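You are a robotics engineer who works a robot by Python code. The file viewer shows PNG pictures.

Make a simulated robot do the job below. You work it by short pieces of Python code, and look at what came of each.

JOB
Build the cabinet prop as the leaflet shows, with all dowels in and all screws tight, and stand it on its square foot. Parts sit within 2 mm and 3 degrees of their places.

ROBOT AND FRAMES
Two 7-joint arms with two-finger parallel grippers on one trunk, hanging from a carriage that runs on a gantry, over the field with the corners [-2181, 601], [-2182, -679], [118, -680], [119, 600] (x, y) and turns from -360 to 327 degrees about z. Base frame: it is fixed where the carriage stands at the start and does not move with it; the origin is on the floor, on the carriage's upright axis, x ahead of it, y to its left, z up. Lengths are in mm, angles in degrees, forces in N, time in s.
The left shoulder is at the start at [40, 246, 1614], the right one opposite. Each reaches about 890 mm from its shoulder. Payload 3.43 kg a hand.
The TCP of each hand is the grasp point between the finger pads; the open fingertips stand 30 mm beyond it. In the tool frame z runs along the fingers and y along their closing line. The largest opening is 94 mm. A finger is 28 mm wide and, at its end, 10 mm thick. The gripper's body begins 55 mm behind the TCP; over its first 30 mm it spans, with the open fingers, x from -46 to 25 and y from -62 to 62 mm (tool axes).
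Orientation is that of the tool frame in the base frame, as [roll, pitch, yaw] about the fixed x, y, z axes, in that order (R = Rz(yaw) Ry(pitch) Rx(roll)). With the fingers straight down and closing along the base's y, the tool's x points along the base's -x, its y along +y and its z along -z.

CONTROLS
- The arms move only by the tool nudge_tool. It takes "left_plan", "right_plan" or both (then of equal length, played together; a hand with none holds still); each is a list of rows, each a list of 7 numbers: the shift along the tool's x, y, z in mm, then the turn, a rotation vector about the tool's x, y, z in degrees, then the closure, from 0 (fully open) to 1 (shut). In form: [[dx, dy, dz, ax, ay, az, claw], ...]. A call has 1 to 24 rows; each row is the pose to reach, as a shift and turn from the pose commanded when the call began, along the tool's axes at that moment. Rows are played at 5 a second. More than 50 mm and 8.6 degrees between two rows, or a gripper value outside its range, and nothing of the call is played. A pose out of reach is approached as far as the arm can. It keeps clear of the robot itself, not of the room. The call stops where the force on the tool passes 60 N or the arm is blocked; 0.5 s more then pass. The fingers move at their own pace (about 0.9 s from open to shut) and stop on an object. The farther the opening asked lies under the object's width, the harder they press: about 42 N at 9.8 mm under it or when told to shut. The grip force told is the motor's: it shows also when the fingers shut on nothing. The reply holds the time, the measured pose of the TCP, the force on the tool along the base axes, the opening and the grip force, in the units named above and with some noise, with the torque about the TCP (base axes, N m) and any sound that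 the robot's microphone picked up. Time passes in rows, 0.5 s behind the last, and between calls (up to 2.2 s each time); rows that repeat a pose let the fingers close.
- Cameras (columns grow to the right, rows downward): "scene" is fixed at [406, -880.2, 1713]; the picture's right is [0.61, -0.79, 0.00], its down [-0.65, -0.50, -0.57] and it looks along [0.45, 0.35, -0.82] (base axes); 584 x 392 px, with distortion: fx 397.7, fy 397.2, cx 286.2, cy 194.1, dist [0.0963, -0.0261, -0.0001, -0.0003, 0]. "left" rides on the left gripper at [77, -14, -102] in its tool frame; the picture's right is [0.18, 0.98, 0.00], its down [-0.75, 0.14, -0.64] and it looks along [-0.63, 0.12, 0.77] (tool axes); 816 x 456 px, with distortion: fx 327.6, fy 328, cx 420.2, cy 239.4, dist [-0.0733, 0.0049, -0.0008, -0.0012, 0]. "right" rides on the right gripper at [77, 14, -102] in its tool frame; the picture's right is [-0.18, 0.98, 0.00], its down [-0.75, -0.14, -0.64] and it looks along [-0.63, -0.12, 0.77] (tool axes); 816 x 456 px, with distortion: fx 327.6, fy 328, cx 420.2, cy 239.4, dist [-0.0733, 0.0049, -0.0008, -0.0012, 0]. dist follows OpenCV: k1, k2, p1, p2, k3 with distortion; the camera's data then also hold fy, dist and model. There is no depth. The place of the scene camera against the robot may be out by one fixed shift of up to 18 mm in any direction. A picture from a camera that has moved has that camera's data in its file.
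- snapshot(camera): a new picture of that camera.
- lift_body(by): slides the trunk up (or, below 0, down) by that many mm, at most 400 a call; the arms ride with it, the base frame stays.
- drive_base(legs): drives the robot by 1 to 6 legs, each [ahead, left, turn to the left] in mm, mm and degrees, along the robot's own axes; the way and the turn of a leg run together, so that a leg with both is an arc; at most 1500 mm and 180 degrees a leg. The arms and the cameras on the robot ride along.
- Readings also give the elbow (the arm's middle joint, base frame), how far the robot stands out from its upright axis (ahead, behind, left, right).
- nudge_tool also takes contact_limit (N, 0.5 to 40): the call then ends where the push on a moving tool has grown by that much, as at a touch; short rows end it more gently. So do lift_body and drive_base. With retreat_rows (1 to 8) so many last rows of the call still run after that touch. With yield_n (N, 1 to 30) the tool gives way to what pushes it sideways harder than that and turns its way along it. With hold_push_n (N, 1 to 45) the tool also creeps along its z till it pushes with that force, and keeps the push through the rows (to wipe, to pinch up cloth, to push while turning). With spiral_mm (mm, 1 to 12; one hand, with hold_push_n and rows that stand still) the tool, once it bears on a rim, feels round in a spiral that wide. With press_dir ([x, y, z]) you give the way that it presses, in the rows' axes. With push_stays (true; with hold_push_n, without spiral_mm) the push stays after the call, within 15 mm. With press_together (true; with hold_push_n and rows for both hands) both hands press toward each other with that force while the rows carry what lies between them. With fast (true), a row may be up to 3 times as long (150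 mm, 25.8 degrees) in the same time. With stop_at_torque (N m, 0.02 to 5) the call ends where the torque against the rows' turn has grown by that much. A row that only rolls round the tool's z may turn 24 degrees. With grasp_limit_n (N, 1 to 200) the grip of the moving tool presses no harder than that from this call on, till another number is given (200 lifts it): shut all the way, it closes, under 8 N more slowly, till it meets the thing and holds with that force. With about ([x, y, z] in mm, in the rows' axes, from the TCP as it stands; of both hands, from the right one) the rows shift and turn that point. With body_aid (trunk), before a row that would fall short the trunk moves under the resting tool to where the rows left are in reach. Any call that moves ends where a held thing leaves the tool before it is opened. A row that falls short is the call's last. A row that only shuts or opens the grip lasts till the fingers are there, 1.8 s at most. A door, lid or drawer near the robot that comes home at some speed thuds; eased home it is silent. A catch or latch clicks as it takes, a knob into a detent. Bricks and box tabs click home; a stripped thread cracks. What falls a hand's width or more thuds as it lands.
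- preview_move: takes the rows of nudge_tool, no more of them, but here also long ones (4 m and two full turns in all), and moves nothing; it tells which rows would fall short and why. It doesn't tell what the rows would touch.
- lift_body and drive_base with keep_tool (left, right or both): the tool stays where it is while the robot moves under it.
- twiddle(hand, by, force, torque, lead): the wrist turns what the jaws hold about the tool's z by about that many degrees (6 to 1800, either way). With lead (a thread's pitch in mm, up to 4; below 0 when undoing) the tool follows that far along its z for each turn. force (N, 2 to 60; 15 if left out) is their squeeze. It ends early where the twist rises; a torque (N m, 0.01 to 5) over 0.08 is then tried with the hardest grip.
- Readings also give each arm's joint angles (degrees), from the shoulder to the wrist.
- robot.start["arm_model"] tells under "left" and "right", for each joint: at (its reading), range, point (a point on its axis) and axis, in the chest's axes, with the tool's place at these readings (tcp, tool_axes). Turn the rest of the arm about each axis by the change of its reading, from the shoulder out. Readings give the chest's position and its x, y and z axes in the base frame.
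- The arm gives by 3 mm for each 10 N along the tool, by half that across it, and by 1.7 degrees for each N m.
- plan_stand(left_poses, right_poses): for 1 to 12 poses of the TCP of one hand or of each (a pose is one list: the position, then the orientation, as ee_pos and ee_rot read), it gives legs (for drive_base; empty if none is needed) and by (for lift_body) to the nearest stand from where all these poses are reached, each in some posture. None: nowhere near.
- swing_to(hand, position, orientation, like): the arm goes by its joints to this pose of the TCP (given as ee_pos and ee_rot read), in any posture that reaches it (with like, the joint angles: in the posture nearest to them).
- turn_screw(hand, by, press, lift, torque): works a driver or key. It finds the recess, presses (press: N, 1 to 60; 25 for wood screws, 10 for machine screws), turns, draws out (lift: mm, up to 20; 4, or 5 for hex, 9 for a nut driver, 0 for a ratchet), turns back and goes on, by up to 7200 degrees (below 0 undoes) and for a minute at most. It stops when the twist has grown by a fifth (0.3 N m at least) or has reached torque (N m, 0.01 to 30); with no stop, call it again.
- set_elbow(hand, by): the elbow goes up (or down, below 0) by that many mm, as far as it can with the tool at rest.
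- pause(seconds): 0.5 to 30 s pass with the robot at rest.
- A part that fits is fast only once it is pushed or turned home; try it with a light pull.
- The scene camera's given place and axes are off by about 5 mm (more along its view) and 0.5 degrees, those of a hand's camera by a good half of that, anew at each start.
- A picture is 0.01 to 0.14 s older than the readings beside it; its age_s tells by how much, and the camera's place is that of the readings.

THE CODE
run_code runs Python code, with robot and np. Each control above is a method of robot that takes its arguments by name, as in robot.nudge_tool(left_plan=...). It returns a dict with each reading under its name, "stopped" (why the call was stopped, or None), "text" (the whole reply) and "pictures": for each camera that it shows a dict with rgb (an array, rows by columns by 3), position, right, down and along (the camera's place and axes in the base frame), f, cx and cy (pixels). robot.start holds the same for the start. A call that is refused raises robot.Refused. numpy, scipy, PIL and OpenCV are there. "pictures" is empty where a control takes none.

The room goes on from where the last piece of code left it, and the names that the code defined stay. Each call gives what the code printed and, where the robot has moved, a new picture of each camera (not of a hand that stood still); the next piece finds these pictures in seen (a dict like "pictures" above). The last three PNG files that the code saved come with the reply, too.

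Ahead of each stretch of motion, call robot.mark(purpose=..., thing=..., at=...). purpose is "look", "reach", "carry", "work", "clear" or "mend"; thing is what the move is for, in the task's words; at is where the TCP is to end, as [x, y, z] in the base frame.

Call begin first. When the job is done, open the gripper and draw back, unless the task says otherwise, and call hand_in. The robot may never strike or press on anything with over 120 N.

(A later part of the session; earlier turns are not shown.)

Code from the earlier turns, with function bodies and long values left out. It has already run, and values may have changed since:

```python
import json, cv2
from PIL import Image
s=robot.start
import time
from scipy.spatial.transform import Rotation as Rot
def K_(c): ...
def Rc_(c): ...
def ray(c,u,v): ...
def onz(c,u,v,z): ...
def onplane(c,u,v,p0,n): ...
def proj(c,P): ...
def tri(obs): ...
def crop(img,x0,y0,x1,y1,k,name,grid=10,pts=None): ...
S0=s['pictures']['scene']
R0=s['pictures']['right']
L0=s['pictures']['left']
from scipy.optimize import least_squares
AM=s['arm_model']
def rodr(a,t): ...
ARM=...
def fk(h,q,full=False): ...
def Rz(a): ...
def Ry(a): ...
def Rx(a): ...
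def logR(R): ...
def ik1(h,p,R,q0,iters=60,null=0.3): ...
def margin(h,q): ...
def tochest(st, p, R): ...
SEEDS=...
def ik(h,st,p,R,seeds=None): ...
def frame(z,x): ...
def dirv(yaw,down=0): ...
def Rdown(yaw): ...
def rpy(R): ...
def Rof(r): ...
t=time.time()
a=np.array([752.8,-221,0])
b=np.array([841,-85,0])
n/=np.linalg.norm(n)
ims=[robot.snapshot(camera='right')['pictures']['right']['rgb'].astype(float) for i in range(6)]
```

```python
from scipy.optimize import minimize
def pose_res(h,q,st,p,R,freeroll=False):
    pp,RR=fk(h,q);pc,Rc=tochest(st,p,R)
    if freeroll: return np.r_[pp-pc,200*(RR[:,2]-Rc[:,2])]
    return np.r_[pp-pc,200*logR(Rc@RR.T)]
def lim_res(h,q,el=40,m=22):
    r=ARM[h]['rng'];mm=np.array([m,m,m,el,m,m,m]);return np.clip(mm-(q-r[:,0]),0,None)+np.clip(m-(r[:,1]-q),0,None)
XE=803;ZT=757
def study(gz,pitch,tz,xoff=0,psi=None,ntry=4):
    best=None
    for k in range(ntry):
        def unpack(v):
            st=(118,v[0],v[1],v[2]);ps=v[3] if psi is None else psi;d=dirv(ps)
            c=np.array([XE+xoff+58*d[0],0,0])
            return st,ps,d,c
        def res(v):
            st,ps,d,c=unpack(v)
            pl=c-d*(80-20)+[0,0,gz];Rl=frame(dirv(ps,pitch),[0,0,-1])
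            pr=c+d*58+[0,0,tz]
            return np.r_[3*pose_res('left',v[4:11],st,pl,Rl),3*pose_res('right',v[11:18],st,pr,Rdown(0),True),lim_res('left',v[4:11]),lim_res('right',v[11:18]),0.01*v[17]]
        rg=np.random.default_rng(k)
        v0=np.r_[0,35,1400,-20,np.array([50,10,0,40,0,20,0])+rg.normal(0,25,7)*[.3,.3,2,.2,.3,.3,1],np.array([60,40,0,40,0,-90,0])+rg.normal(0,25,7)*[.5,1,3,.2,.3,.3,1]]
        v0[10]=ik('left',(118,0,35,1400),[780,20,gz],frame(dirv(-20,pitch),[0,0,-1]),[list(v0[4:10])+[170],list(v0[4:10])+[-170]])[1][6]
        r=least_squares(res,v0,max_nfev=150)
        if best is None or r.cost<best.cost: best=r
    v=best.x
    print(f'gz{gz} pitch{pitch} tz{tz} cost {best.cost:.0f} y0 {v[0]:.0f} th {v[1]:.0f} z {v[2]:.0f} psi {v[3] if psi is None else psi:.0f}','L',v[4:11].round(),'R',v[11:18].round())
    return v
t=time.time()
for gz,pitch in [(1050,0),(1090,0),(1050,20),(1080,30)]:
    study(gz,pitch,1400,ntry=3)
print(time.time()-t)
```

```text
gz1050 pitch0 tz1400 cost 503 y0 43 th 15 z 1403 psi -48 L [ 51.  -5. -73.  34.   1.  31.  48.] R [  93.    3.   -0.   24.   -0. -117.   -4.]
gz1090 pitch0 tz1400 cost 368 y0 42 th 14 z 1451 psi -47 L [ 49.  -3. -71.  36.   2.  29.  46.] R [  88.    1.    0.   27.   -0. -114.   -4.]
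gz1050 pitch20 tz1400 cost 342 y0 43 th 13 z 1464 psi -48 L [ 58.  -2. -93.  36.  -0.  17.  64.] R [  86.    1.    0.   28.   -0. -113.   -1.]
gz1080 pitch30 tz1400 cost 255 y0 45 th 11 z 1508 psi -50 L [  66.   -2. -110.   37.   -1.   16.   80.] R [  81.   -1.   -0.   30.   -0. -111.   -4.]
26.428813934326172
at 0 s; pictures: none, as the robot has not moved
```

```python
for n,(u,v) in dict(yellow=(78,189),yellow2=(14,138),alu=(50,203),red=(121,150),wall1=(515,296),wall2=(583,245)).items(): print(n,onz(S0,u,v,0))
print('L cam: yellow foot',onz(L0,586,128,0),'alu',onz(L0,612,94,0),'wall',onz(L0,50,97,0),onz(L0,10,0,0))
print('R cam: wall',onz(R0,240,205,0),onz(R0,120,0,0),'yellow',onz(R0,725,58,0),'alu',onz(R0,740,17,0))
# ladder rails: intersect planes from two cameras
def line2(c1,a1,b1,c2,a2,b2):
    o,d1=ray(c1,*a1);_,d2=ray(c1,*b1);n=np.cross(d1,d2)
    return [onplane(c2,*a,o,n) for a in (a2,b2)]
print('yellow rail',line2(S0,(80,180),(15,0),L0,(590,145),(735,440)))
print('alu rail',line2(S0,(50,198),(0,143),L0,(615,103),(810,183)))
for gz,pitch,xo in [(1055,0,-30),(1065,20,-30),(1075,30,-30)]:
    study(gz,pitch,1390,xoff=xo,ntry=2)
```

```text
yellow [721.72 723.61   0.  ]
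yellow2 [ 728.98 1288.79    0.  ]
alu [586.15 757.17   0.  ]
red [1028.71  766.11    0.  ]
wall1 [ 1532.12 -1265.92     0.  ]
wall2 [ 1965.92 -1416.92     0.  ]
L cam: yellow foot [697.85 712.09   0.  ] alu [566.37 744.92   0.  ] wall [  911.95 -1245.47     0.  ] [  595.38 -1250.86     0.  ]
R cam: wall [  972.18 -1242.3      0.  ] [  163.22 -1240.18     0.  ] yellow [699.22 730.58   0.  ] alu [569.73 743.53   0.  ]
yellow rail [array([762.99, 774.28, -23.68]), array([1005.41,  875.34,  937.72])]
alu rail [array([ 611.12,  839.18, -105.78]), array([ 827.66, 2757.96, -549.89])]
gz1055 pitch0 tz1390 cost 255 y0 36 th 9 z 1495 psi -39 L [ 36.  -2. -55.  38.   2.  27.  29.] R [  81.   -5.   -1.   31.   -0. -112.   -3.]
gz1065 pitch20 tz1390 cost 160 y0 34 th 10 z 1556 psi -36 L [ 40.  -1. -68.  39.   1.   7.  40.] R [  75.   -4.   -1.   34.   -1. -108.   -4.]
gz1075 pitch30 tz1390 cost 377 y0 56 th 6 z 1497 psi -77 L [  68.    2. -116.   32.   -0.   43.   73.] R [ 119.   -0. -148.   43.  -70.   60.   -1.]
at 0 s; pictures: none, as the robot has not moved
```

```python
ST={'r':s}
def upd(r):
    if r and 'left_ee_pos' in r: ST['r']=r
    return r
def pose(h,r=None):
    r=r or ST['r']; return np.array(r[h+'_ee_pos'],float),Rof(r[h+'_ee_rot'])
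def stance(r=None):
    r=r or ST['r'];c=r['chest position'];ax=np.array(r['chest axes']);b=r['robot x, y, heading'];return (c[0],c[1],b[2],c[2])
def joints(h): return np.array(ST['r'][h+'_joint angles'],float)
CLAW={'left':0.,'right':0.}
def gap2c(g): return float(np.clip(1-g/94.,0,1))
def brief(r,hs=('left','right')):
    print('t',r.get('time_s'),'stopped:',r.get('stopped'),'| stance',np.round(stance(r),1))
    for h in hs: print(' ',h,r[h+'_ee_pos'],r[h+'_ee_rot'],'F',r[h+'_contact_force'],'T',r[h+'_ft_torque'],'gap',r[h+'_finger_gap'],'grip',r[h+'_grip_force'],'q',r[h+'_joint angles'])
    known=('time_s','left_','right_','trunk travel','robot x','stands out','chest ')
    for l in r['text'].split('\n'):
        if l.strip() and not l.startswith(known): print('  >>',l)
def dense(p0,R0,c0,wps,blend=0.35,n=40):
    W=[(np.array(p0,float),R0,c0)]
    for w in wps:
        W.append((np.array(w[0],float) if w[0] is not None else W[-1][0], w[1] if len(w)>1 and w[1] is not None else W[-1][1], w[2] if len(w)>2 and w[2] is not None else W[-1][2]))
    def lerp(a,b,t): return (a[0]+(b[0]-a[0])*t, a[1]@cv2.Rodrigues(logR(a[1].T@b[1])*t)[0], a[2]+(b[2]-a[2])*t)
    out=[];m=len(W)-1
    for i in range(m):
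        t0=blend if i>0 else 0;t1=1-blend if i<m-1 else 1
        for t in np.linspace(t0,t1,n,endpoint=(i==m-1)): out.append(lerp(W[i],W[i+1],t))
        if i<m-1 and blend>0:
            A=lerp(W[i],W[i+1],1-blend);B=lerp(W[i+1],W[i+2],blend)
            for t in np.linspace(0,1,n,endpoint=False): out.append(lerp(lerp(A,W[i+1],t),lerp(W[i+1],B,t),t))
    return out
def plen(D,v,w):
    return np.r_[0,np.cumsum([max(np.linalg.norm(b[0]-a[0])/v,np.degrees(np.linalg.norm(logR(a[1].T@b[1])))/w,abs(b[2]-a[2])/0.3,1e-9) for a,b in zip(D[:-1],D[1:])])]
def sample(D,L,N,ramp=2.0):
    ramp=min(ramp,N/2);t=np.linspace(0,N,N*20+1);vel=np.minimum(1,np.minimum(t,N-t)/ramp+0.02);S=np.r_[0,np.cumsum((vel[1:]+vel[:-1])/2)];S=S/S[-1]*L[-1]
    out=[]
    for k in range(1,N+1):
        x=np.interp(S[k*20],L,np.arange(len(L)));i=min(int(x),len(D)-2);f=x-i;a,b=D[i],D[i+1]
        out.append((a[0]+(b[0]-a[0])*f,a[1]@cv2.Rodrigues(logR(a[1].T@b[1])*f)[0],a[2]+(b[2]-a[2])*f))
    return out
def torows(base,P):
    p0,R0=base;return [[*map(float,R0.T@(p-p0)),*map(float,np.degrees(logR(R0.T@R))),float(np.clip(c,0,1))] for p,R,c in P]
def plan(left=None,right=None,v=42,w=7.5,blend=0.35,N=None,start=None):
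    Ds={};
    for h,wp in (('left',left),('right',right)):
        if wp:
            b=(start or {}).get(h) or pose(h);D=dense(*b,CLAW[h],wp,blend);Ds[h]=(D,plen(D,v,w))
    N=N or int(np.ceil(max(L[-1] for D,L in Ds.values())+2))
    return {h:sample(D,L,N) for h,(D,L) in Ds.items()}
def simq(h,P,st=None,q=None,show=True):
    st=st or stance();q=joints(h) if q is None else q;worst=0;mm=np.full(7,999.)
    for p,R,c in P:
        q,e=ik1(h,*tochest(st,p,R),q,iters=25);worst=max(worst,e);mm=np.minimum(mm,margin(h,q))
    if show: print(h,'rows',len(P),'err',round(worst,1),'min margins',mm.round(),'end q',q.round())
    return q
def preview(PL):
    n=len(next(iter(PL.values())));idx=np.unique(np.linspace(0,n-1,min(n,24)).round().astype(int))
    r=robot.preview_move(**{h+'_plan':torows(pose(h),[P[i] for i in idx]) for h,P in PL.items()});print('preview:',r['text']);return r
def play(PL,hold=0,quiet=False,**kw):
    PL={h:list(P)+[P[-1]]*hold for h,P in PL.items()}
    n=len(next(iter(PL.values())));k=int(np.ceil(n/24));cuts=np.linspace(0,n,k+1).round().astype(int);base={h:pose(h) for h in PL}
    for a,b in zip(cuts[:-1],cuts[1:]):
        r=upd(robot.nudge_tool(**{h+'_plan':torows(base[h],P[a:b]) for h,P in PL.items()},**kw))
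        for h,P in PL.items(): base[h]=P[b-1][:2];CLAW[h]=P[b-1][2]
        if r['stopped']: break
    if not quiet: brief(r,tuple(PL))
    return r
def arc_leg(x,y,th):
    st=stance();d=Rz(st[2]).T@np.array([x-st[0],y-st[1],0]);a=np.radians(th-st[2])
    if abs(a)>1e-3:
        V=np.array([[np.sin(a),-(1-np.cos(a))],[1-np.cos(a),np.sin(a)]])/a;d=np.linalg.solve(V,d[:2])
    return [float(d[0]),float(d[1]),float(th-st[2])]
def snap(cam,n=3):
    ps=[robot.snapshot(camera=cam)['pictures'][cam] for i in range(n)];c=dict(ps[-1]);c['rgb']=np.mean([p['rgb'] for p in ps],0)
    for k in('position','right','down','along'): c[k]=np.mean([p[k] for p in ps],0)
    return c
def ride(h,st0,st1,p,R):
    pc,Rc=tochest(st0,p,R);Q=Rz(st1[2]);return Q@pc+[st1[0],st1[1],st1[3]],Q@Rc
st1=(116,0,-55,1214)
b=ride('left',stance(),st1,*pose('left'));print(b[0])
Rh=frame(dirv(7.5,55),[-1,0,0]);Rl=frame(dirv(-25,35),[0,0,-1])
PL=plan(left=[([700,-120,900],frame(dirv(-35,45),[0,0,-1])),([860,-20,930],Rl)],start={'left':b});q=simq('left',PL['left'],st1)
PL=plan(left=[([1085,82,830],Rh),([1085,82,790],Rh),([965,90,790],Rh)],start={'left':([860,-20,930],Rl)});q=simq('left',PL['left'],st1,q)
print(ik('left',st1,[1085,82,790],Rh,[q]))
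Rg=frame(dirv(36),dirv(-54))
for st in [(116,-520,0,1214),(116,-450,0,1214),(116,-400,-15,1214),(116,-520,20,1214)]:
    print(st,ik('left',st,[770,-215,766],Rg),ik('left',st,[757,-269,766],Rg)[1])
```

```text
[ 422.61 -347.59  649.2 ]
left rows 17 err 0.0 min margins [ 53.  12.  93.  14.  35.  26. 143.] end q [  5.   6.  54. 115. -46. -63.  27.]
left rows 12 err 0.0 min margins [ 70.  30.  93.  31.  40.  49. 143.] end q [  4.  28.  38.  78. -12. -66.  29.]
(np.float64(27.899860102665116), array([ 34.63,  43.22,  21.18,  29.9 ,  -7.74, -47.22,  22.  ]), np.float64(3.3187971777902464e-05))
(116, -520, 0, 1214) (np.float64(21.68372030082505), array([ 25.15,  -1.32, -26.89,  41.09,  59.84,   4.14, 117.16]), np.float64(0.00019788063026563888)) [  65.     11.26 -128.6    56.11  -23.94  -89.56 -107.12]
(116, -450, 0, 1214) (np.float64(18.814485972968384), array([  64.02,    8.39, -128.19,   51.35,  -20.87,  -87.54, -110.99]), np.float64(2.4637925121161543e-05)) [  61.85    3.39 -124.47   49.18  -23.65  -90.94 -111.67]
(116, -400, -15, 1214) (np.float64(16.18205930836932), array([ 18.  ,  -5.37, -14.44,  51.18,  67.82,   8.36, 108.33]), np.float64(0.00025425677623670676)) [  58.46   19.59 -113.79   63.    -19.59 -103.55 -116.25]
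(116, -520, 20, 1214) (np.float64(-4.920374158834326), array([ 44.17, -22.  ,  36.71,   8.71,  -0.58,  49.24,  50.36]), np.float64(4.920374158834326)) [  51.26  -19.67 -139.67   11.9    -0.11  -63.8  -131.6 ]
at 0 s; pictures: none, as the robot has not moved
```

```python
robot.mark(purpose='reach',thing='square foot',at=[1085,82,790])
leg=arc_leg(112,20,-62);print(leg)
r=upd(robot.drive_base(legs=[leg]));brief(r)
r=upd(robot.lift_body(by=-400));brief(r)
Rl=frame(dirv(-22,28),[0,0,-1])
PL=plan(left=[([680,-170,900],frame(dirv(-35,45),[0,0,-1])),([880,-20,930],Rl)]);q=simq('left',PL['left']);preview(PL)
```

```text
[90.05983993904226, 79.24384413709357, -62.1]
t 3.0 stopped: None | stance [ 112.6   19.1  -62.3 1613.2]
  left [373.3, -363.5, 1048.7] [-179.9, 0.1, 117.7] F [-0.2, -0.5, 0.0] T [-0.01, -0.03, -0.02] gap 94.0 grip 0.0 q [11.5, -5.0, -23.9, 74.5, -2.7, -87.0, 27.1]
  right [26.2, -477.4, 1107.0] [180.0, 0.1, 117.7] F [-0.3, 0.1, 0.7] T [0.01, 0.03, 0.0] gap 94.1 grip 0.1 q [-4.6, -0.7, 9.4, 103.4, 1.1, -98.7, -10.5]
t 8.5 stopped: None | stance [ 112.8   20.   -62.3 1213.2]
  left [373.9, -361.7, 650.1] [-179.9, 0.1, 117.7] F [-0.2, 0.1, 0.0] T [0.02, 0.01, 0.01] gap 94.0 grip 0.0 q [11.4, -5.0, -23.9, 74.6, -2.0, -87.1, 26.4]
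  right [27.8, -477.2, 708.0] [180.0, 0.0, 117.7] F [0.4, 0.5, -0.3] T [0.01, -0.01, -0.03] gap 94.1 grip 0.2 q [-4.7, -0.6, 9.4, 103.5, 1.0, -98.8, -10.4]
left rows 19 err 0.0 min margins [ 50.  19.  91.  13.  55.  25. 140.] end q [ -4.   8.  56. 115. -29. -53.  23.]
preview: every row is in reach
at 9 s; pictures: scene, right, left
```

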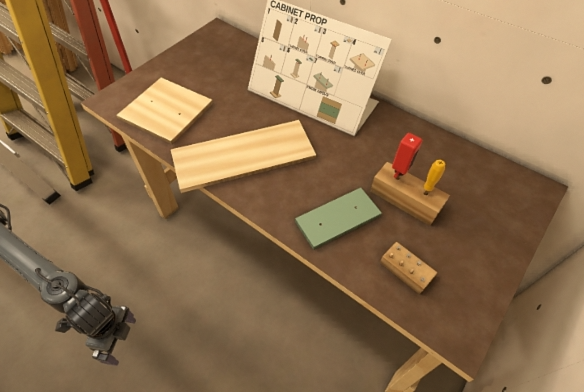

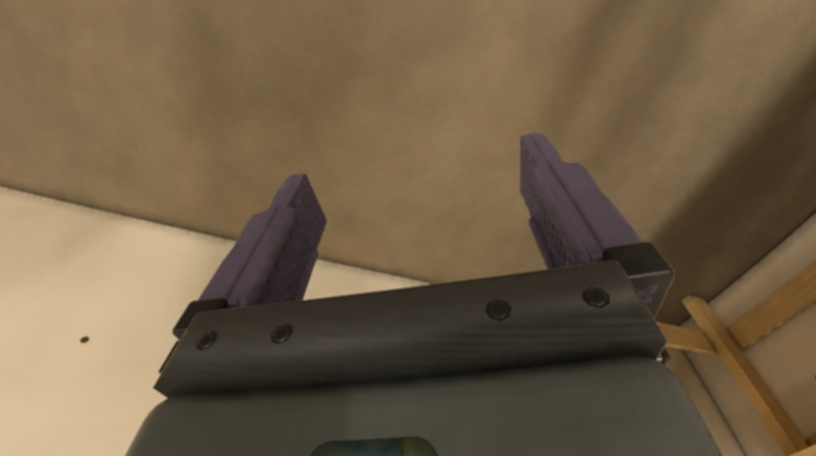

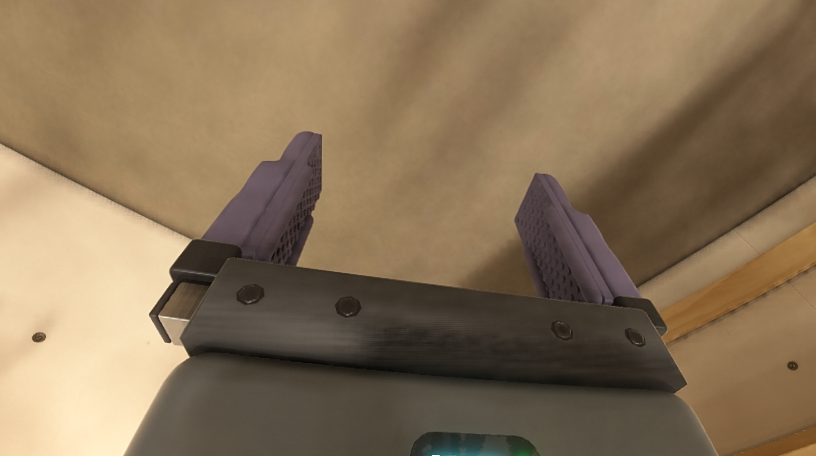

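```python
r=play(PL)
L1=snap('left',4)
uv=proj(L1,[[1215,-80,757],[1258,-502,757],[1310,-75,1040],[1352,-495,1040]]);print(uv)
Image.fromarray(L1['rgb'].astype(np.uint8)[::-1,::-1]).resize((1632,912),Image.BICUBIC).save('a.png')
```

```text
t 12.8 stopped: None | stance [ 113.    19.9  -62.3 1214.2]
  left [879.1, -19.8, 931.4] [-179.7, 62.0, 158.4] F [-0.4, 0.8, 0.4] T [0.01, 0.0, 0.0] gap 94.0 grip 0.1 q [1.6, 3.7, 59.0, 115.1, -29.6, -54.6, 16.5]
  >> left joints allow a turn about the tool's z of: [260.0, -360.0]
[[469.55  63.49]
 [244.58  58.49]
 [449.31 254.4 ]
 [269.47 208.39]]
at 13 s; pictures: scene, left, a.png
```

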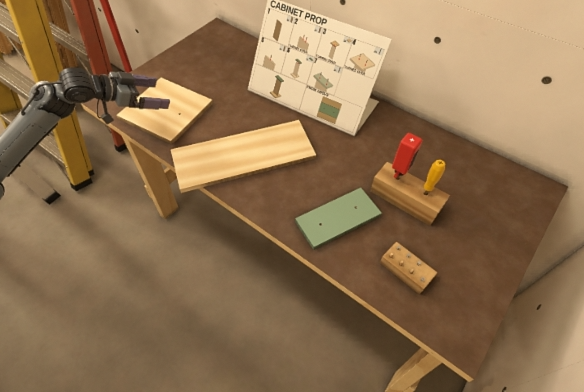

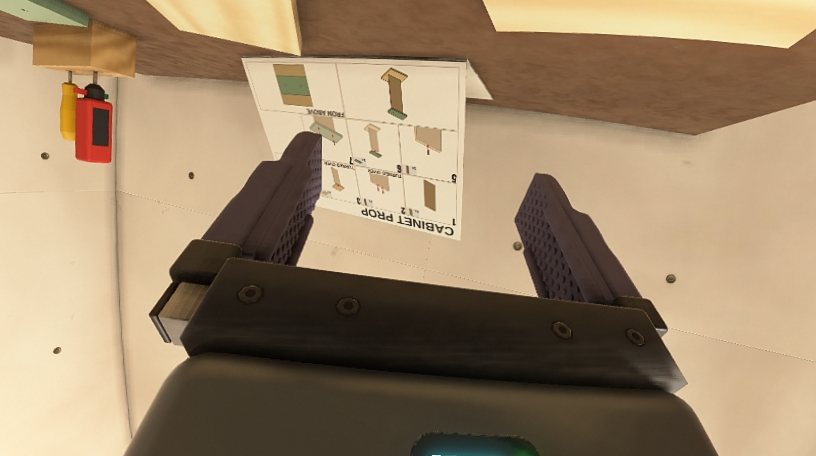

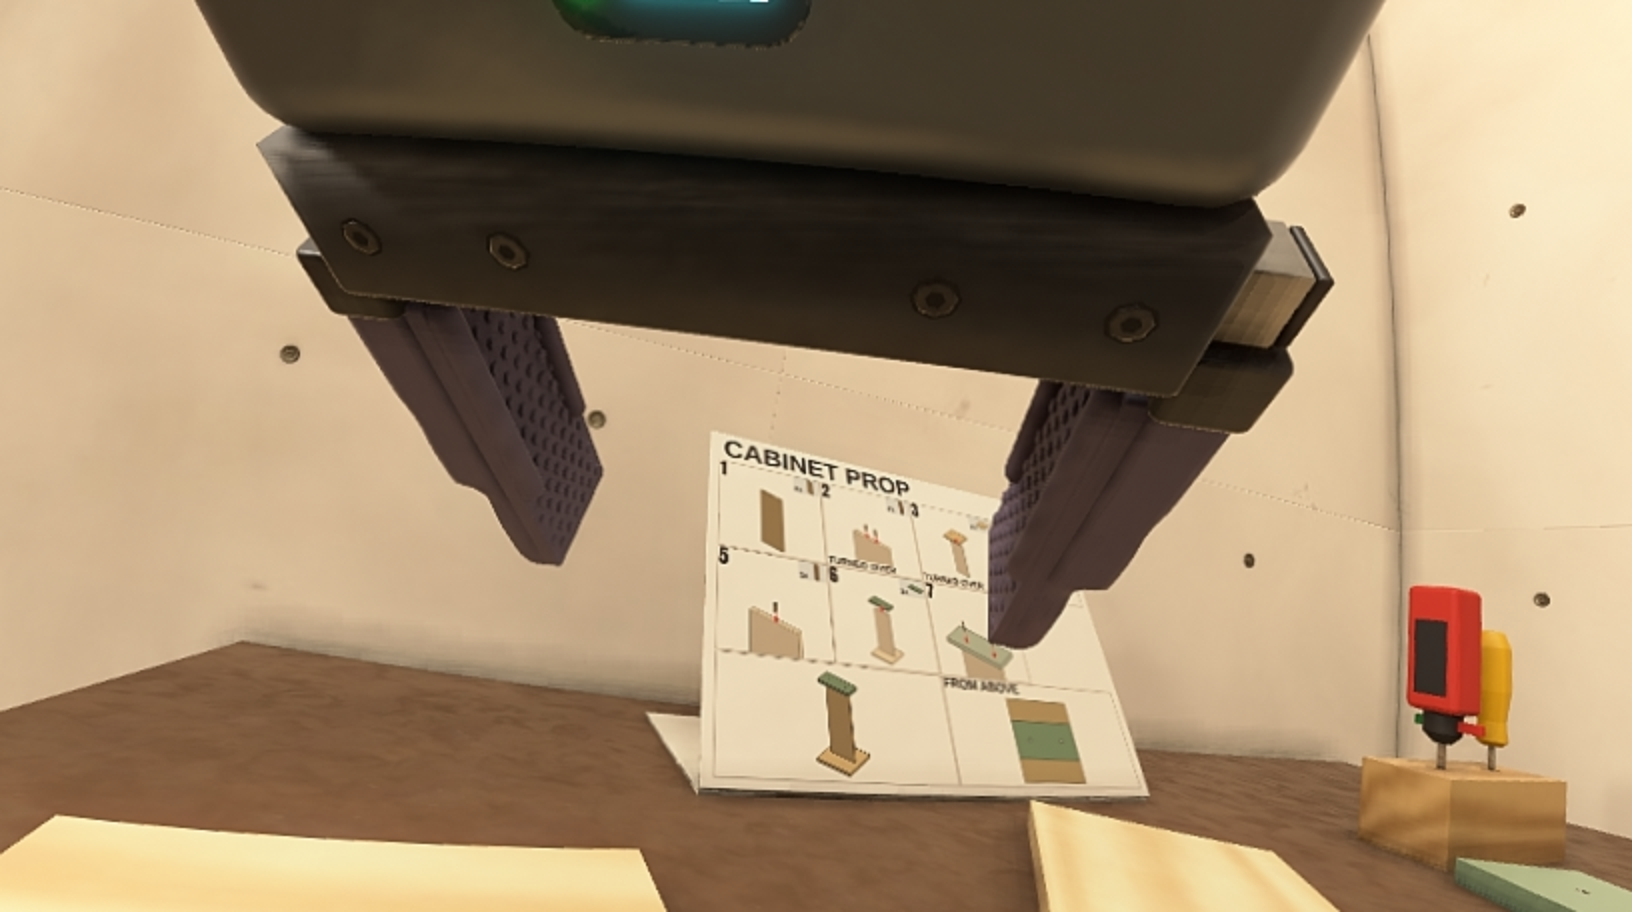

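```python
Rh=frame(dirv(3,52),[-1,0,0])
PL=plan(left=[([1000,60,900],frame(dirv(-5,45),[-1,0,-1])),([1062,82,835],Rh,gap2c(84))]);q=simq('left',PL['left'])
r=play(PL)
L2=snap('left',4)
crop(L2['rgb'],0,0,816,260,2,'a.png',50)
crop(L1['rgb'],0,0,816,170,2,'b.png',50)
```

```text
left rows 8 err 0.0 min margins [ 68.  28.  87.  30.  55.  49. 154.] end q [ 15.  37.  47.  59.  -8. -60.  18.]
t 15.2 stopped: None | stance [ 113.    19.9  -62.3 1214.2]
  left [1062.2, 81.3, 834.7] [176.8, 38.1, 178.3] F [0.8, -0.9, 0.2] T [0.01, 0.0, 0.01] gap 88.3 grip 0.0 q [15.1, 37.1, 46.8, 59.2, -7.4, -59.4, 17.1]
  >> left joints allow a turn about the tool's z of: [290.0, -330.0]
at 15 s; pictures: scene, left, a.png, b.png
```

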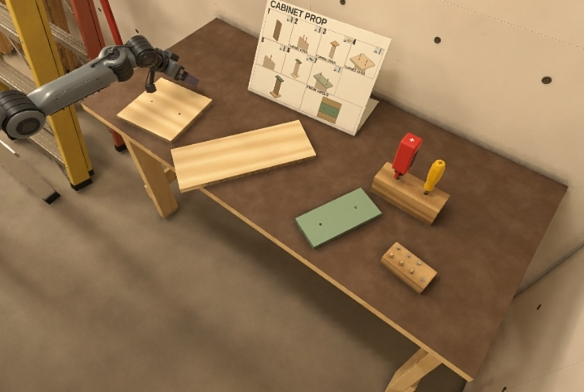

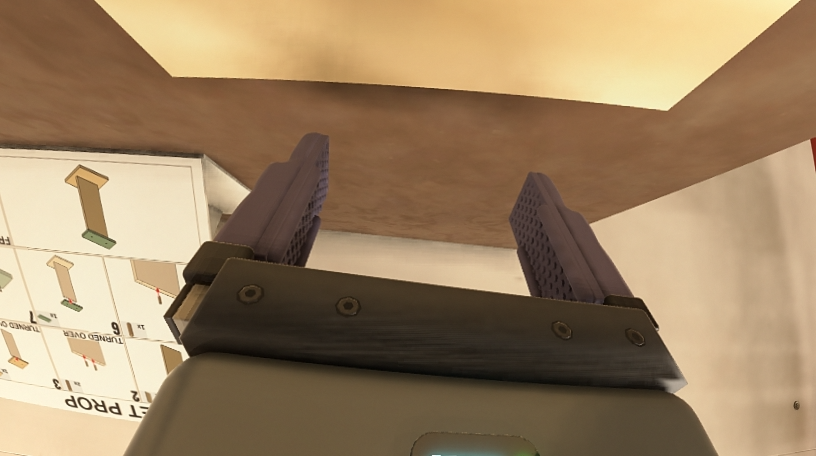

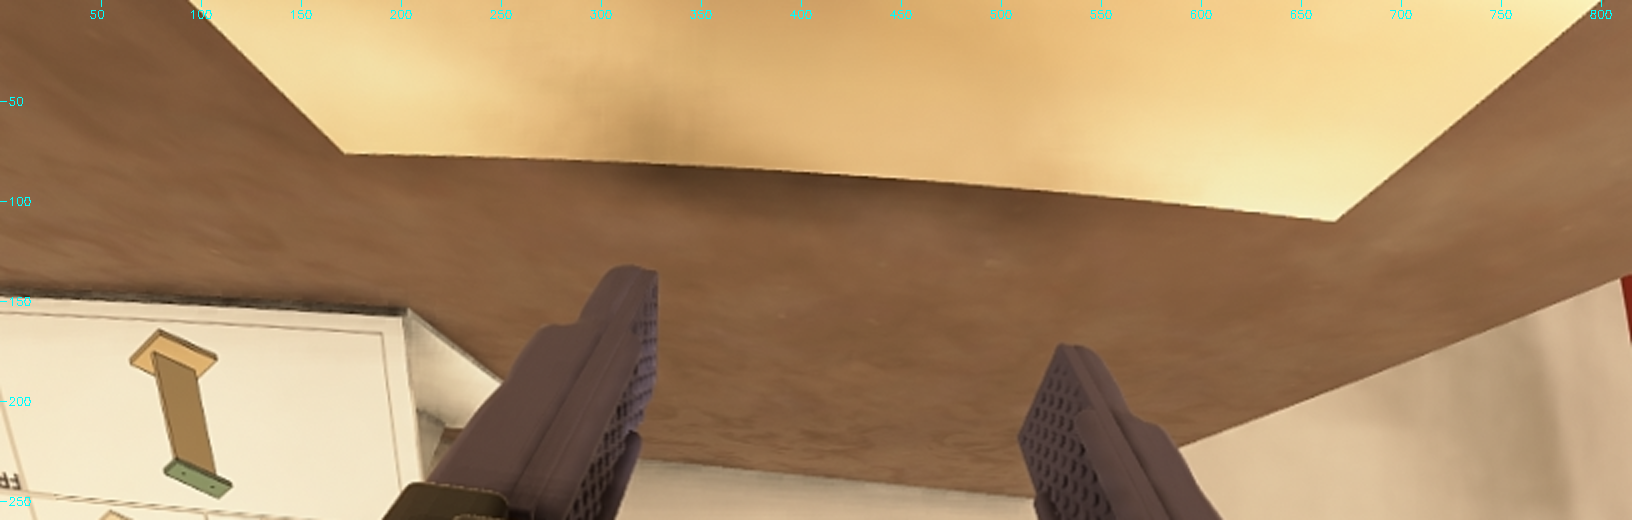

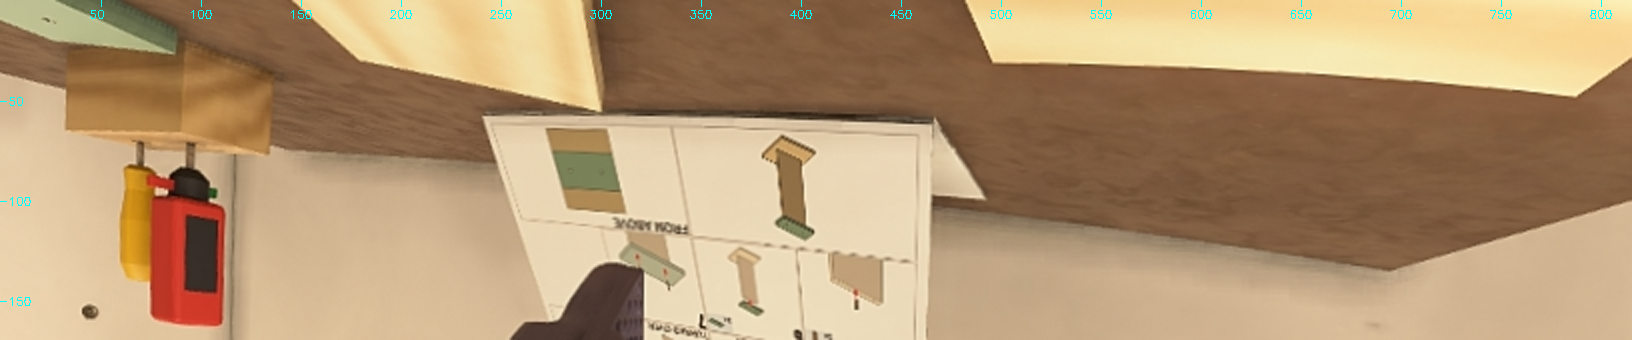

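```python
a=tri([(L1,496,30.7),(L2,171.5,76.3)]);b=tri([(L1,787.7,47.7),(L2,667.5,110)]);print(a,b,np.linalg.norm(a[0]-b[0]))
print('leaflet corner',tri([(L1,466,58.5),(L2,203,154)]))
OBS={'fFR':[(L1,496,30.7),(L2,171.5,76.3),(S0,211.7,99)],'fFL':[(L1,787.7,47.7),(L2,667.5,110),(S0,160.5,76.5),(R0,673.5,322)],
'fNL':[(S0,116,114.5),(R0,693,258)],'pFL':[(L1,300.7,54.5),(S0,298.5,119.2)],'pFR':[(L1,178.5,29.5),(S0,316,154.5),(L0,139,339.5)],'pNR':[(S0,180,188.7),(R0,499,255)],
'gFL':[(L1,87,26),(S0,360.3,186.8),(L0,57,321.5)],'gNL':[(S0,294.7,218.2),(L0,46.5,261.5)],'gFR':[(S0,381.5,212.3),(L0,9.5,304)],
'tFL':[(L1,695,134.5),(S0,217,18)],'tNL':[(S0,82,104),(R0,768,229),(L0,522,291)],'tNR':[(S0,472.5,379.5),(R0,131,313)],
'rNL':[(L1,90,71),(S0,373.7,176.7),(L0,35,344.5)],'rFL':[(L1,133.5,76),(S0,387,161),(L0,51.5,362)],'rNR':[(L1,32,64),(S0,437,212)]}
def adj(c,v):
    d=dict(c);R=cv2.Rodrigues(np.radians(np.array(v[3:6],float)))[0]@Rc_(c);d['position']=np.array(c['position'])+v[:3];d['right'],d['down'],d['along']=R.T;return d
names=list(OBS);X0=np.array([tri(OBS[n])[0] for n in names]);cams=[S0,R0,L0,L1,L2]
def ci(c): return [i for i,k in enumerate(cams) if k is c][0]
def res(v):
    C=[adj(c,v[6*i:6*i+6]) for i,c in enumerate(cams)];X=v[30:].reshape(-1,3);e=[]
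    for n,x in zip(names,X):
        for c,u,w in OBS[n]: e+=list((proj(C[ci(c)],x)[0]-[u,w])/0.6)
    e+=list(v[:3]/12)+list(v[3:6]/.4)
    for i in range(1,5): e+=list(v[6*i:6*i+3]/2)+list(v[6*i+3:6*i+6]/.25)
    Z=dict(zip(names,X[:,2]));e+=[Z['tFL']-Z['tNL'],Z['tNR']-Z['tNL'],Z['fFR']-Z['fFL'],Z['fFR']-Z['fNL'],Z['pFL']-Z['pFR'],Z['pFL']-Z['pNR'],Z['gFL']-Z['gNL'],Z['gFL']-Z['gFR']]
    return np.array(e)
o=least_squares(res,np.r_[np.zeros(30),X0.ravel()]);print(o.cost,o.x[:30].reshape(5,6))
for n,x in zip(names,o.x[30:].reshape(-1,3)): print(n,x)
SADJ=o.x[:6];S1=adj(S0,SADJ)
```

```text
(array([1076.61,  -33.21,  773.75]), [np.float64(0.9961077346167035), np.float64(0.9961077346167762)]) (array([1044.53,  185.5 ,  775.09]), [np.float64(1.1859250374046928), np.float64(1.185925037404686)]) 221.05765472973766
leaflet corner (array([1207.01,  -84.36,  754.99]), [np.float64(1.1667607777124132), np.float64(1.166760777712209)])
30.080211503335924 [[ 1.17 -4.72 -0.67  0.08  0.09  0.6 ]
 [-0.78  0.7   0.19  0.13 -0.07 -0.04]
 [ 1.01  0.46  0.39  0.1  -0.11  0.2 ]
 [-0.3   0.13  0.59 -0.06 -0.12 -0.09]
 [ 0.04 -1.16 -1.15 -0.03  0.04 -0.07]]
fFR [1074.14  -33.03  775.21]
fFL [1043.9   183.92  775.48]
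fNL [825.88 152.69 775.35]
pFL [1183.36 -322.62  772.63]
pFR [1095.39 -457.77  773.08]
pNR [ 746.6  -224.55  772.61]
gFL [1072.9  -633.1   773.75]
gNL [ 871.46 -546.94  773.82]
gFR [1035.09 -724.86  774.27]
tFL [1453.82  306.91  755.09]
tNL [797.78 308.52 755.06]
tNR [  795.99 -1087.92   755.1 ]
rNL [1090.35 -653.64  830.39]
rFL [1161.02 -657.19  824.74]
rNR [1090.16 -844.6   823.76]
at 15 s; pictures: none, as the robot has not moved
```

```python
ZT=755.;XE=797.
Rh=frame(dirv(8,52),[-1,0,0])
robot.mark(purpose='work',thing='square foot',at=[958,88,793])
PL=plan(left=[([1078,78,815],Rh),([1075,78,793],Rh)],v=14);q=simq('left',PL['left'])
P2=plan(left=[([958,88,793],Rh)],v=14,start={'left':PL['left'][-1][:2]})
r=play({'left':PL['left']+P2['left']})
```

```text
left rows 6 err 0.0 min margins [ 81.  61. 101.  44.  77.  56. 155.] end q [ 19.  40.  39.  46.  -3. -52.  17.]
t 18.9 stopped: None | stance [ 113.3   19.6  -62.3 1213.1]
  left [962.0, 87.0, 799.0] [172.8, 37.9, 175.7] F [4.8, -0.5, 7.5] T [-0.32, 0.0, 0.19] gap 84.2 grip 0.0 q [-1.3, 23.3, 48.5, 83.9, -3.4, -64.9, 18.6]
  >> left joints allow a turn about the tool's z of: [310.0, -330.0]
at 19 s; pictures: scene, left
```

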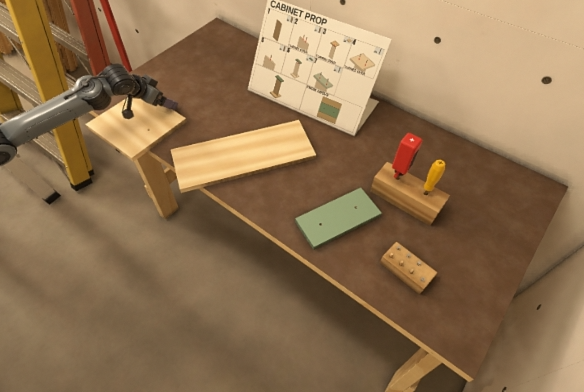

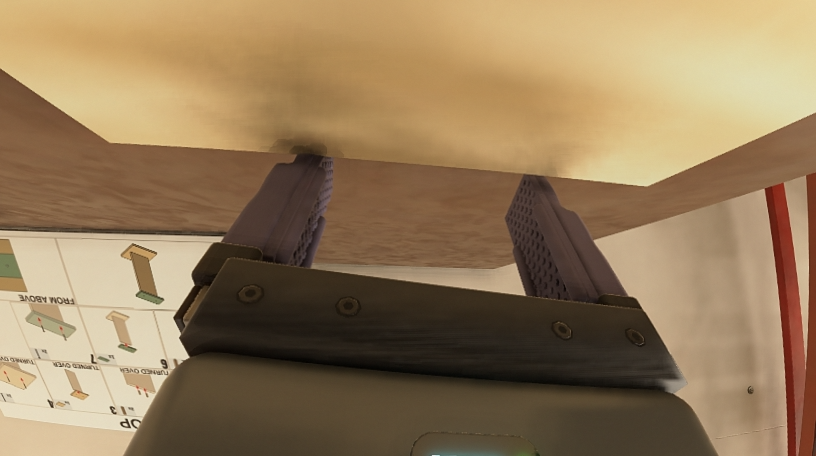

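```python
r=robot.snapshot(camera='left');print(r.keys());print(r['text'][:600])
L3=r['pictures']['left']
a=onz(L3,110,142,774);b=onz(L3,647,186,774);print(a,b,np.linalg.norm(a-b),np.degrees(np.arctan2(*(b-a)[[1,0]]))-90)
def scene(n=4): return adj(snap('scene',n),SADJ)
S=scene()
for n,(u,v) in dict(pNL=(170,149),pFL=(298.5,119.2),pFR=(316,154.5),pNR=(180,188.7)).items(): print(n,onz(S,u,v,773.5))
crop(S['rgb'],70,80,220,200,6,'a.png')
```

```text
dict_keys(['stopped', 'text', 'taken', 'pictures'])
taken
[957.79 -28.91 774.  ] [961.35 194.66 774.  ] 223.59933787046836 -0.9127553110627957
pNL [832.78 -89.31 773.5 ]
pFL [1183.35 -323.19  773.5 ]
pFR [1095.16 -458.05  773.5 ]
pNR [ 746.55 -224.93  773.5 ]
at 19 s; pictures: a.png
```

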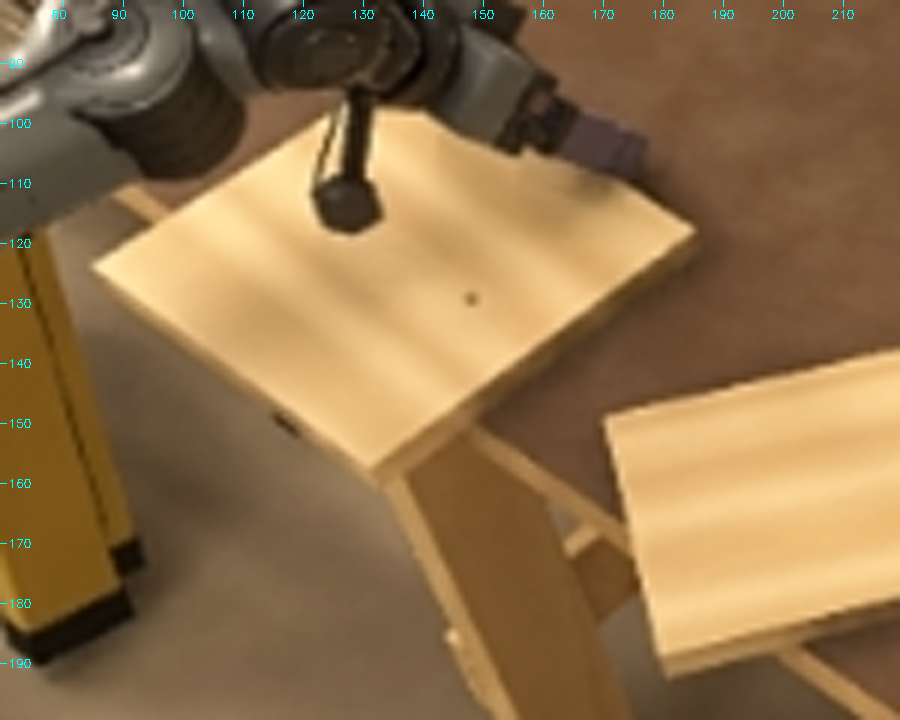

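```python
def arc_states(st0,x,y,th,n=8):
    d=Rz(st0[2]).T@np.array([x-st0[0],y-st0[1],0]);a=np.radians(th-st0[2])
    def V(a): return np.eye(2) if abs(a)<1e-6 else np.array([[np.sin(a),-(1-np.cos(a))],[1-np.cos(a),np.sin(a)]])/a
    u=np.linalg.solve(V(a),d[:2]);out=[]
    for t in np.linspace(0,1,n+1)[1:]:
        e=Rz(st0[2])[:2,:2]@(V(a*t)@u*t);out.append((st0[0]+e[0],st0[1]+e[1],st0[2]+np.degrees(a*t),st0[3]))
    return out
def simkeep(h,p,R,sts,q):
    worst=0;mm=np.full(7,999.)
    for st in sts:
        q,e=ik1(h,*tochest(st,p,R),q,iters=30);worst=max(worst,e);mm=np.minimum(mm,margin(h,q))
    print('keep',h,'err',round(worst,1),'min margins',mm.round(),'end q',q.round(),'max x',round(max(s_[0] for s_ in sts)));return q
Cp=np.array([746.6,-224.9,764.3]);ap=dirv(-33.7);npp=dirv(56.3)
Rg=frame(dirv(36.3),dirv(-53.7))
K=np.array([690,-250,850.]);RK=frame(dirv(5,20),[0,-1,-.45])
PL=plan(left=[([965,85,870],None),([800,-100,900],frame(dirv(0,38),[-.5,-.6,-1]),gap2c(70)),(K,RK,gap2c(60))]);q=simq('left',PL['left']);preview(PL)
sts=arc_states(stance(),114,-470,0);q=simkeep('left',K,RK,sts,q)
G1=np.array([758,-231,765.])
P2=plan(left=[(G1-Rg[:,2]*70,Rg),(G1,Rg),(G1-[96,0,0],Rg),(G1+[-96,-38,0]+[94,0,0],Rg)],start={'left':(K,RK)});q=simq('left',P2['left'],sts[-1],q)
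```

```text
left rows 15 err 0.0 min margins [51. 44. 29. 28. 32.  1.  7.] end q [  66.   45. -114.   98.   40. -114.  165.]
preview: every row is in reach
keep left err 0.0 min margins [97. 63. 19. 40. 26.  5. 15.] end q [  67.   44. -121.  104.   49.  -61.  138.] max x 114
left rows 13 err 0.1 min margins [76.  7. 25. 28.  4. 51. 36.] end q [ 29. -16. -18.  30.  64.  18. 112.]
at 19 s; pictures: scene
```

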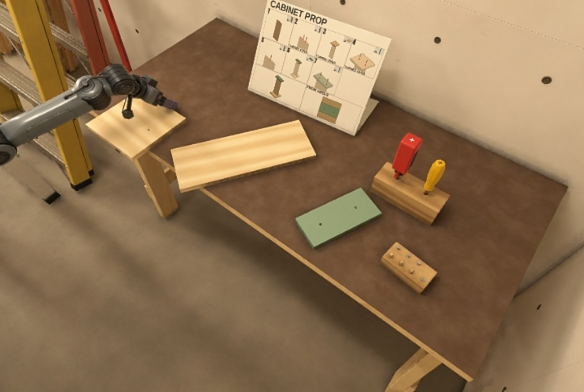

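```python
G2=Cp+[-96,0,0.7]+112*ap+22*npp;print(G2)
for st in [(114,-520,0,1214),(114,-560,0,1214),(114,-560,8,1214),(114,-600,10,1214),(114,-600,15,1214)]:
    print(st)
    for p in (G1-Rg[:,2]*60,G1,G1-[96,0,0],G2):
        q,e=ik1('left',*tochest(st,p,Rg),[25,0,-20,50,55,5,115],null=0.1);print('   ',q.round(),round(e,1))
```

```text
[ 755.99 -268.74  765.  ]
(114, -520, 0, 1214)
    [ 14.  -5. -26.  56.  64.   7. 108.] 0.0
    [ 23.  -3. -24.  44.  60.   6. 114.] 0.0
    [  4.   0. -24.  71.  61.   6. 104.] 0.0
    [ 25.  -8. -24.  40.  62.   9. 113.] 0.0
(114, -560, 0, 1214)
    [ 13.  -0. -25.  60.  61.   5. 109.] 0.0
    [ 21.   1. -23.  47.  57.   5. 114.] 0.0
    [  3.   5. -23.  73.  59.   3. 107.] 0.0
    [ 23.  -3. -25.  45.  60.   6. 114.] 0.0
(114, -560, 8, 1214)
    [ 19.  -5. -32.  49.  60.   6. 112.] 0.0
    [ 30.  -8. -26.  31.  55.  11. 117.] 0.0
    [  9.   2. -31.  65.  58.   4. 108.] 0.0
    [ 32. -12. -24.  26.  58.  14. 117.] 0.0
(114, -600, 10, 1214)
    [ 20.  -2. -32.  49.  57.   5. 113.] 0.0
    [ 32.  -6. -25.  29.  51.  13. 118.] 0.0
    [ 10.   4. -29.  65.  54.   4. 110.] 0.0
    [ 32. -10. -24.  27.  54.  14. 117.] 0.0
(114, -600, 15, 1214)
    [ 24.  -7. -34.  41.  55.   8. 115.] 0.0
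    [ 39. -14.  -7.  17.  42.  29. 106.] 0.0
    [ 14.   1. -33.  60.  53.   5. 110.] 0.0
    [ 38. -18.  -4.  17.  43.  32. 103.] 0.0
at 19 s; pictures: none, as the robot has not moved
```

```python
st2=(114,-560,0,1214)
robot.mark(purpose='clear',thing='square foot',at=[676,-256,850])
M=ride('left',st2,stance(),np.array([630,-215,845.]),frame(dirv(30,8),dirv(-60,0)));print(M[0])
PL=plan(left=[([968,85,865],None),([820,-90,895],frame(dirv(-10,32),[-.6,-.6,-1]),gap2c(70)),(M[0],M[1],gap2c(56))]);q=simq('left',PL['left']);pv=preview(PL)
if 'every row' in pv['text']:
    r=play(PL)
    robot.mark(purpose='reach',thing='post',at=[758,-231,765])
    r=upd(robot.drive_base(legs=[arc_leg(*st2[:3])]));brief(r)
```

```text
[ 658.62 -276.89  844.1 ]
left rows 17 err 0.0 min margins [53. 25. 97. 25. 45. 42. 84.] end q [-11.   2.  -9. 106.  39. -12.  88.]
preview: every row is in reach
t 22.8 stopped: None | stance [ 112.9   20.5  -62.3 1214.6]
  left [652.4, -273.3, 837.6] [-98.8, 0.0, -122.6] F [0.4, -0.4, 0.3] T [0.02, 0.0, 0.03] gap 56.2 grip 0.0 q [-12.5, -11.2, 3.3, 106.9, 25.1, -7.9, 79.2]
  >> left joints allow a turn about the tool's z of: [280.0, 0.0]
t 26.9 stopped: None | stance [ 112.4 -562.7   -0.5 1213.9]
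  left [624.6, -223.2, 838.3] [-98.9, 0.1, -60.8] F [0.6, -0.7, 0.7] T [0.02, 0.01, 0.02] gap 56.2 grip 0.0 q [-12.7, -8.2, 0.6, 106.9, 28.2, -8.8, 81.0]
  right [510.8, -871.4, 706.8] [179.9, 0.0, 179.7] F [0.4, -0.9, -0.5] T [-0.05, -0.04, -0.02] gap 94.1 grip 0.2 q [-4.6, -0.6, 9.4, 103.4, 1.0, -98.7, -10.4]
  >> cut short: leg 1
at 27 s; pictures: scene, right, left
```

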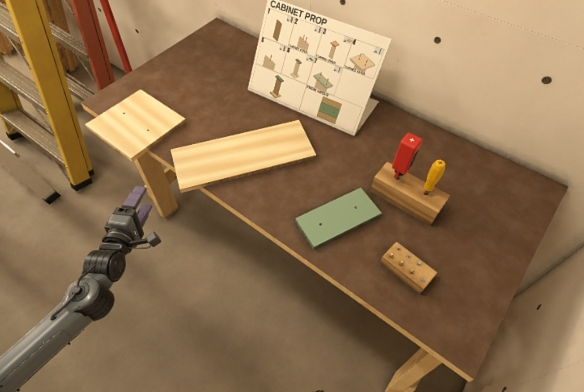

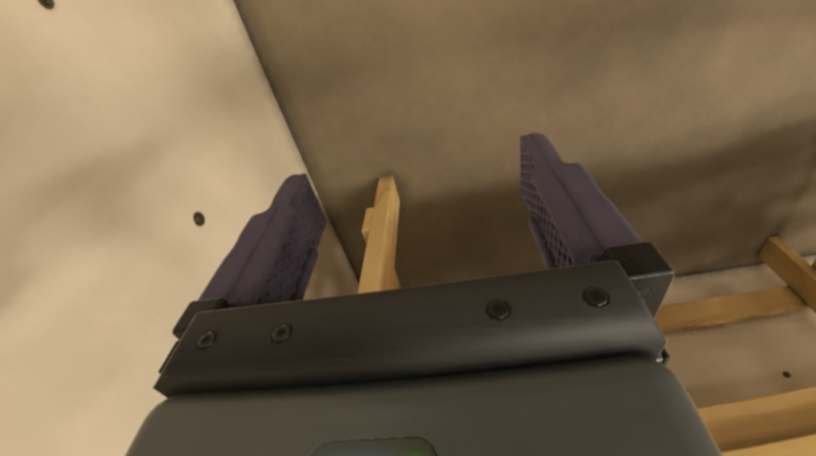

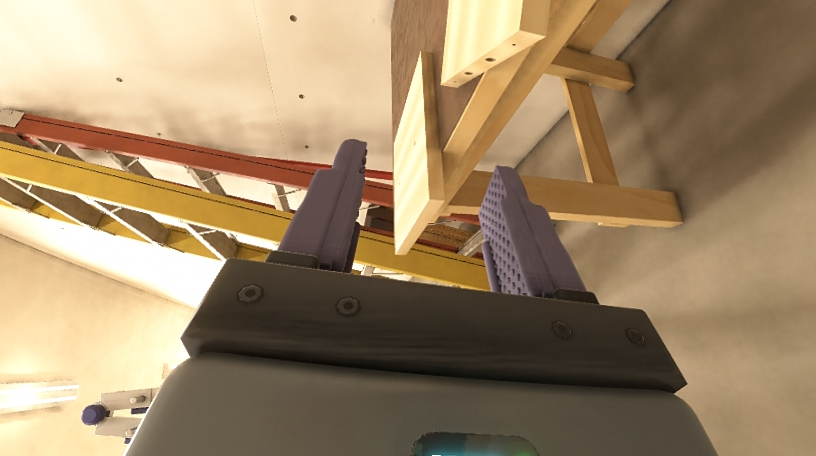

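```python
L4=snap('left',4)
crop(L4['rgb'],430,0,560,100,9,'a.png')
```

```text
at 27 s; pictures: a.png
```

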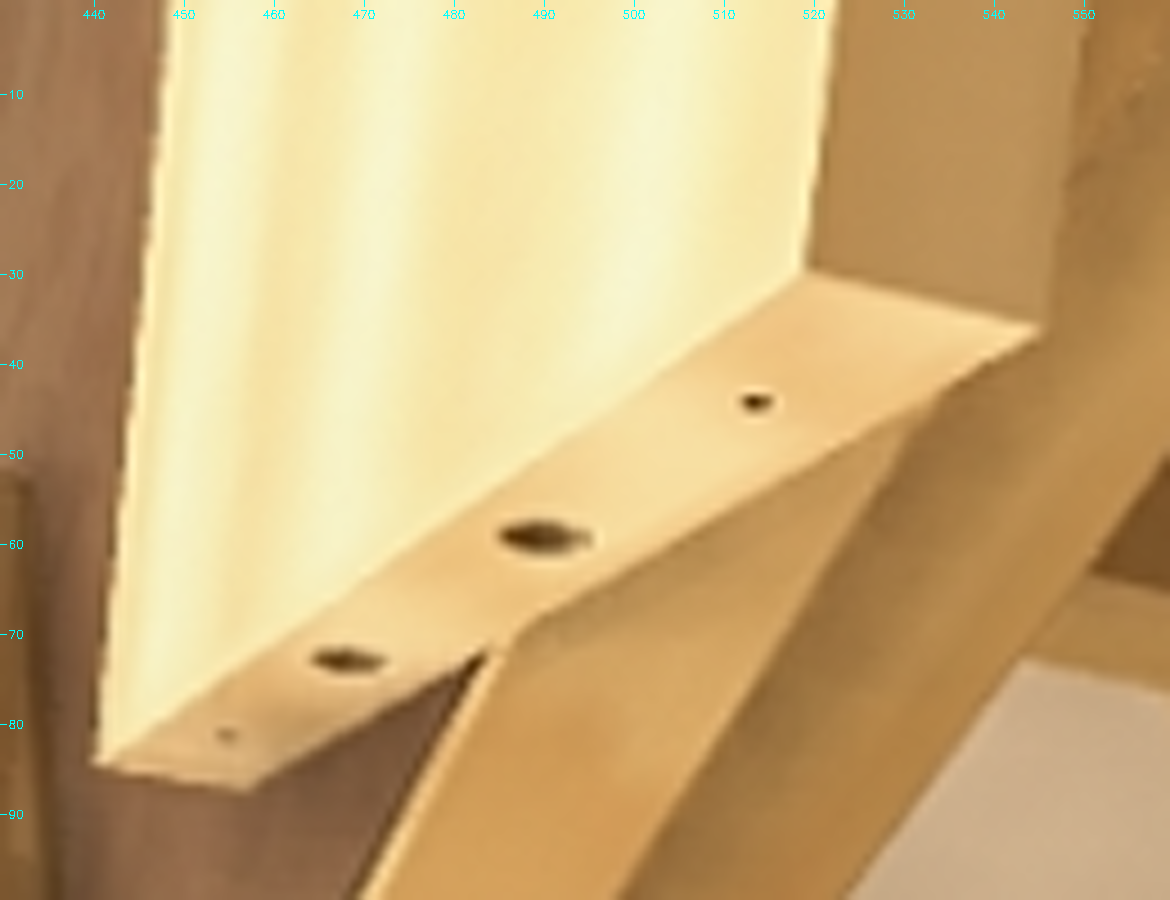

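```python
px=dict(tR=(519,29.7),bR=(545.6,36),tL=(440,84.4),bL=(457,87.6),p1=(513.6,44.2),d1=(490,59.3),d2=(468.3,73),p2=(454.8,81.2))
print(tri([(L4,*px['tR']),(S,180,188.7),(R0,499,255)]),tri([(L4,*px['tL']),(S,170,149)]))
def res(v):
    c=v[:3];n=dirv(v[3]);T=v[4];e=[]
    mod=dict(tR=(0,0),bR=(0,-T),tL=(160,0),bL=(160,-T),p1=(80-v[5],-T/2),p2=(80+v[5],-T/2),d1=(80-v[6],-T/2),d2=(80+v[6],-T/2))
    for k,(a,b) in mod.items(): e+=list(proj(L4,c+a*n+[0,0,b])[0]-px[k])
    return e
o=least_squares(res,[746,-225,773,56,18,58,22]);print(o.x,o.cost)
print('table edge',[onz(L4,u,v,ZT) for u,v in [(483.5,72),(470,98),(444,152)]])
```

```text
(array([ 745.46, -227.16,  775.61]), [np.float64(1.907942858883492), np.float64(0.6398310409427469), np.float64(2.0132603546987324)]) (array([831.22, -97.06, 779.28]), [np.float64(2.7031863802545644), np.float64(2.7031863802547482)])
[ 745.8  -228.98  777.2    55.96   17.57   58.03   22.2 ] 0.5251971495393162
table edge [array([ 805.06, -146.32,  755.  ]), array([ 805.27, -114.38,  755.  ]), array([801.25, -30.57, 755.  ])]
at 27 s; pictures: none, as the robot has not moved
```

```python
def totool(c,p,R):
    d=dict(c);d['position']=R.T@(np.array(c['position'])-p);M=R.T@Rc_(c);d['right'],d['down'],d['along']=M.T;return d
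CT={'left':totool(L0,*pose('left',s)),'right':totool(R0,*pose('right',s))}
for h in CT: print(h,CT[h]['position'],CT[h]['right'],CT[h]['down'],CT[h]['along'])
R4=snap('right',4)
def tp(h,g): return proj(CT[h],[[14,-g/2,30],[-14,-g/2,30],[14,g/2,30],[-14,g/2,30],[14,-g/2,0],[14,g/2,0]])
A=[crop(L0['rgb'],270,120,340,230,5,None,pts=tp('left',94)),crop(L0['rgb'],500,150,570,260,5,None,pts=tp('left',94)),crop(R4['rgb'],270,150,340,260,5,None,pts=tp('right',94)),crop(R4['rgb'],505,120,575,230,5,None,pts=tp('right',94))]
Image.fromarray(np.hstack(A)).save('a.png');print(tp('left',94),tp('right',94))
```

```text
left [  76.6   -14.06 -101.56] [0.19 0.98 0.  ] [-0.75  0.14 -0.64] [-0.63  0.12  0.77]
right [  75.3    14.42 -102.13] [-0.18  0.98 -0.  ] [-0.75 -0.14 -0.64] [-0.63 -0.12  0.77]
[[316.52 140.6 ]
 [316.92 196.04]
 [526.78 177.56]
 [505.7  225.58]
 [295.27 175.25]
 [546.21 216.12]] [[311.5  173.26]
 [332.81 221.84]
 [522.28 136.77]
 [521.92 192.62]
 [291.57 211.41]
 [543.2  170.88]]
at 27 s; pictures: a.png
```

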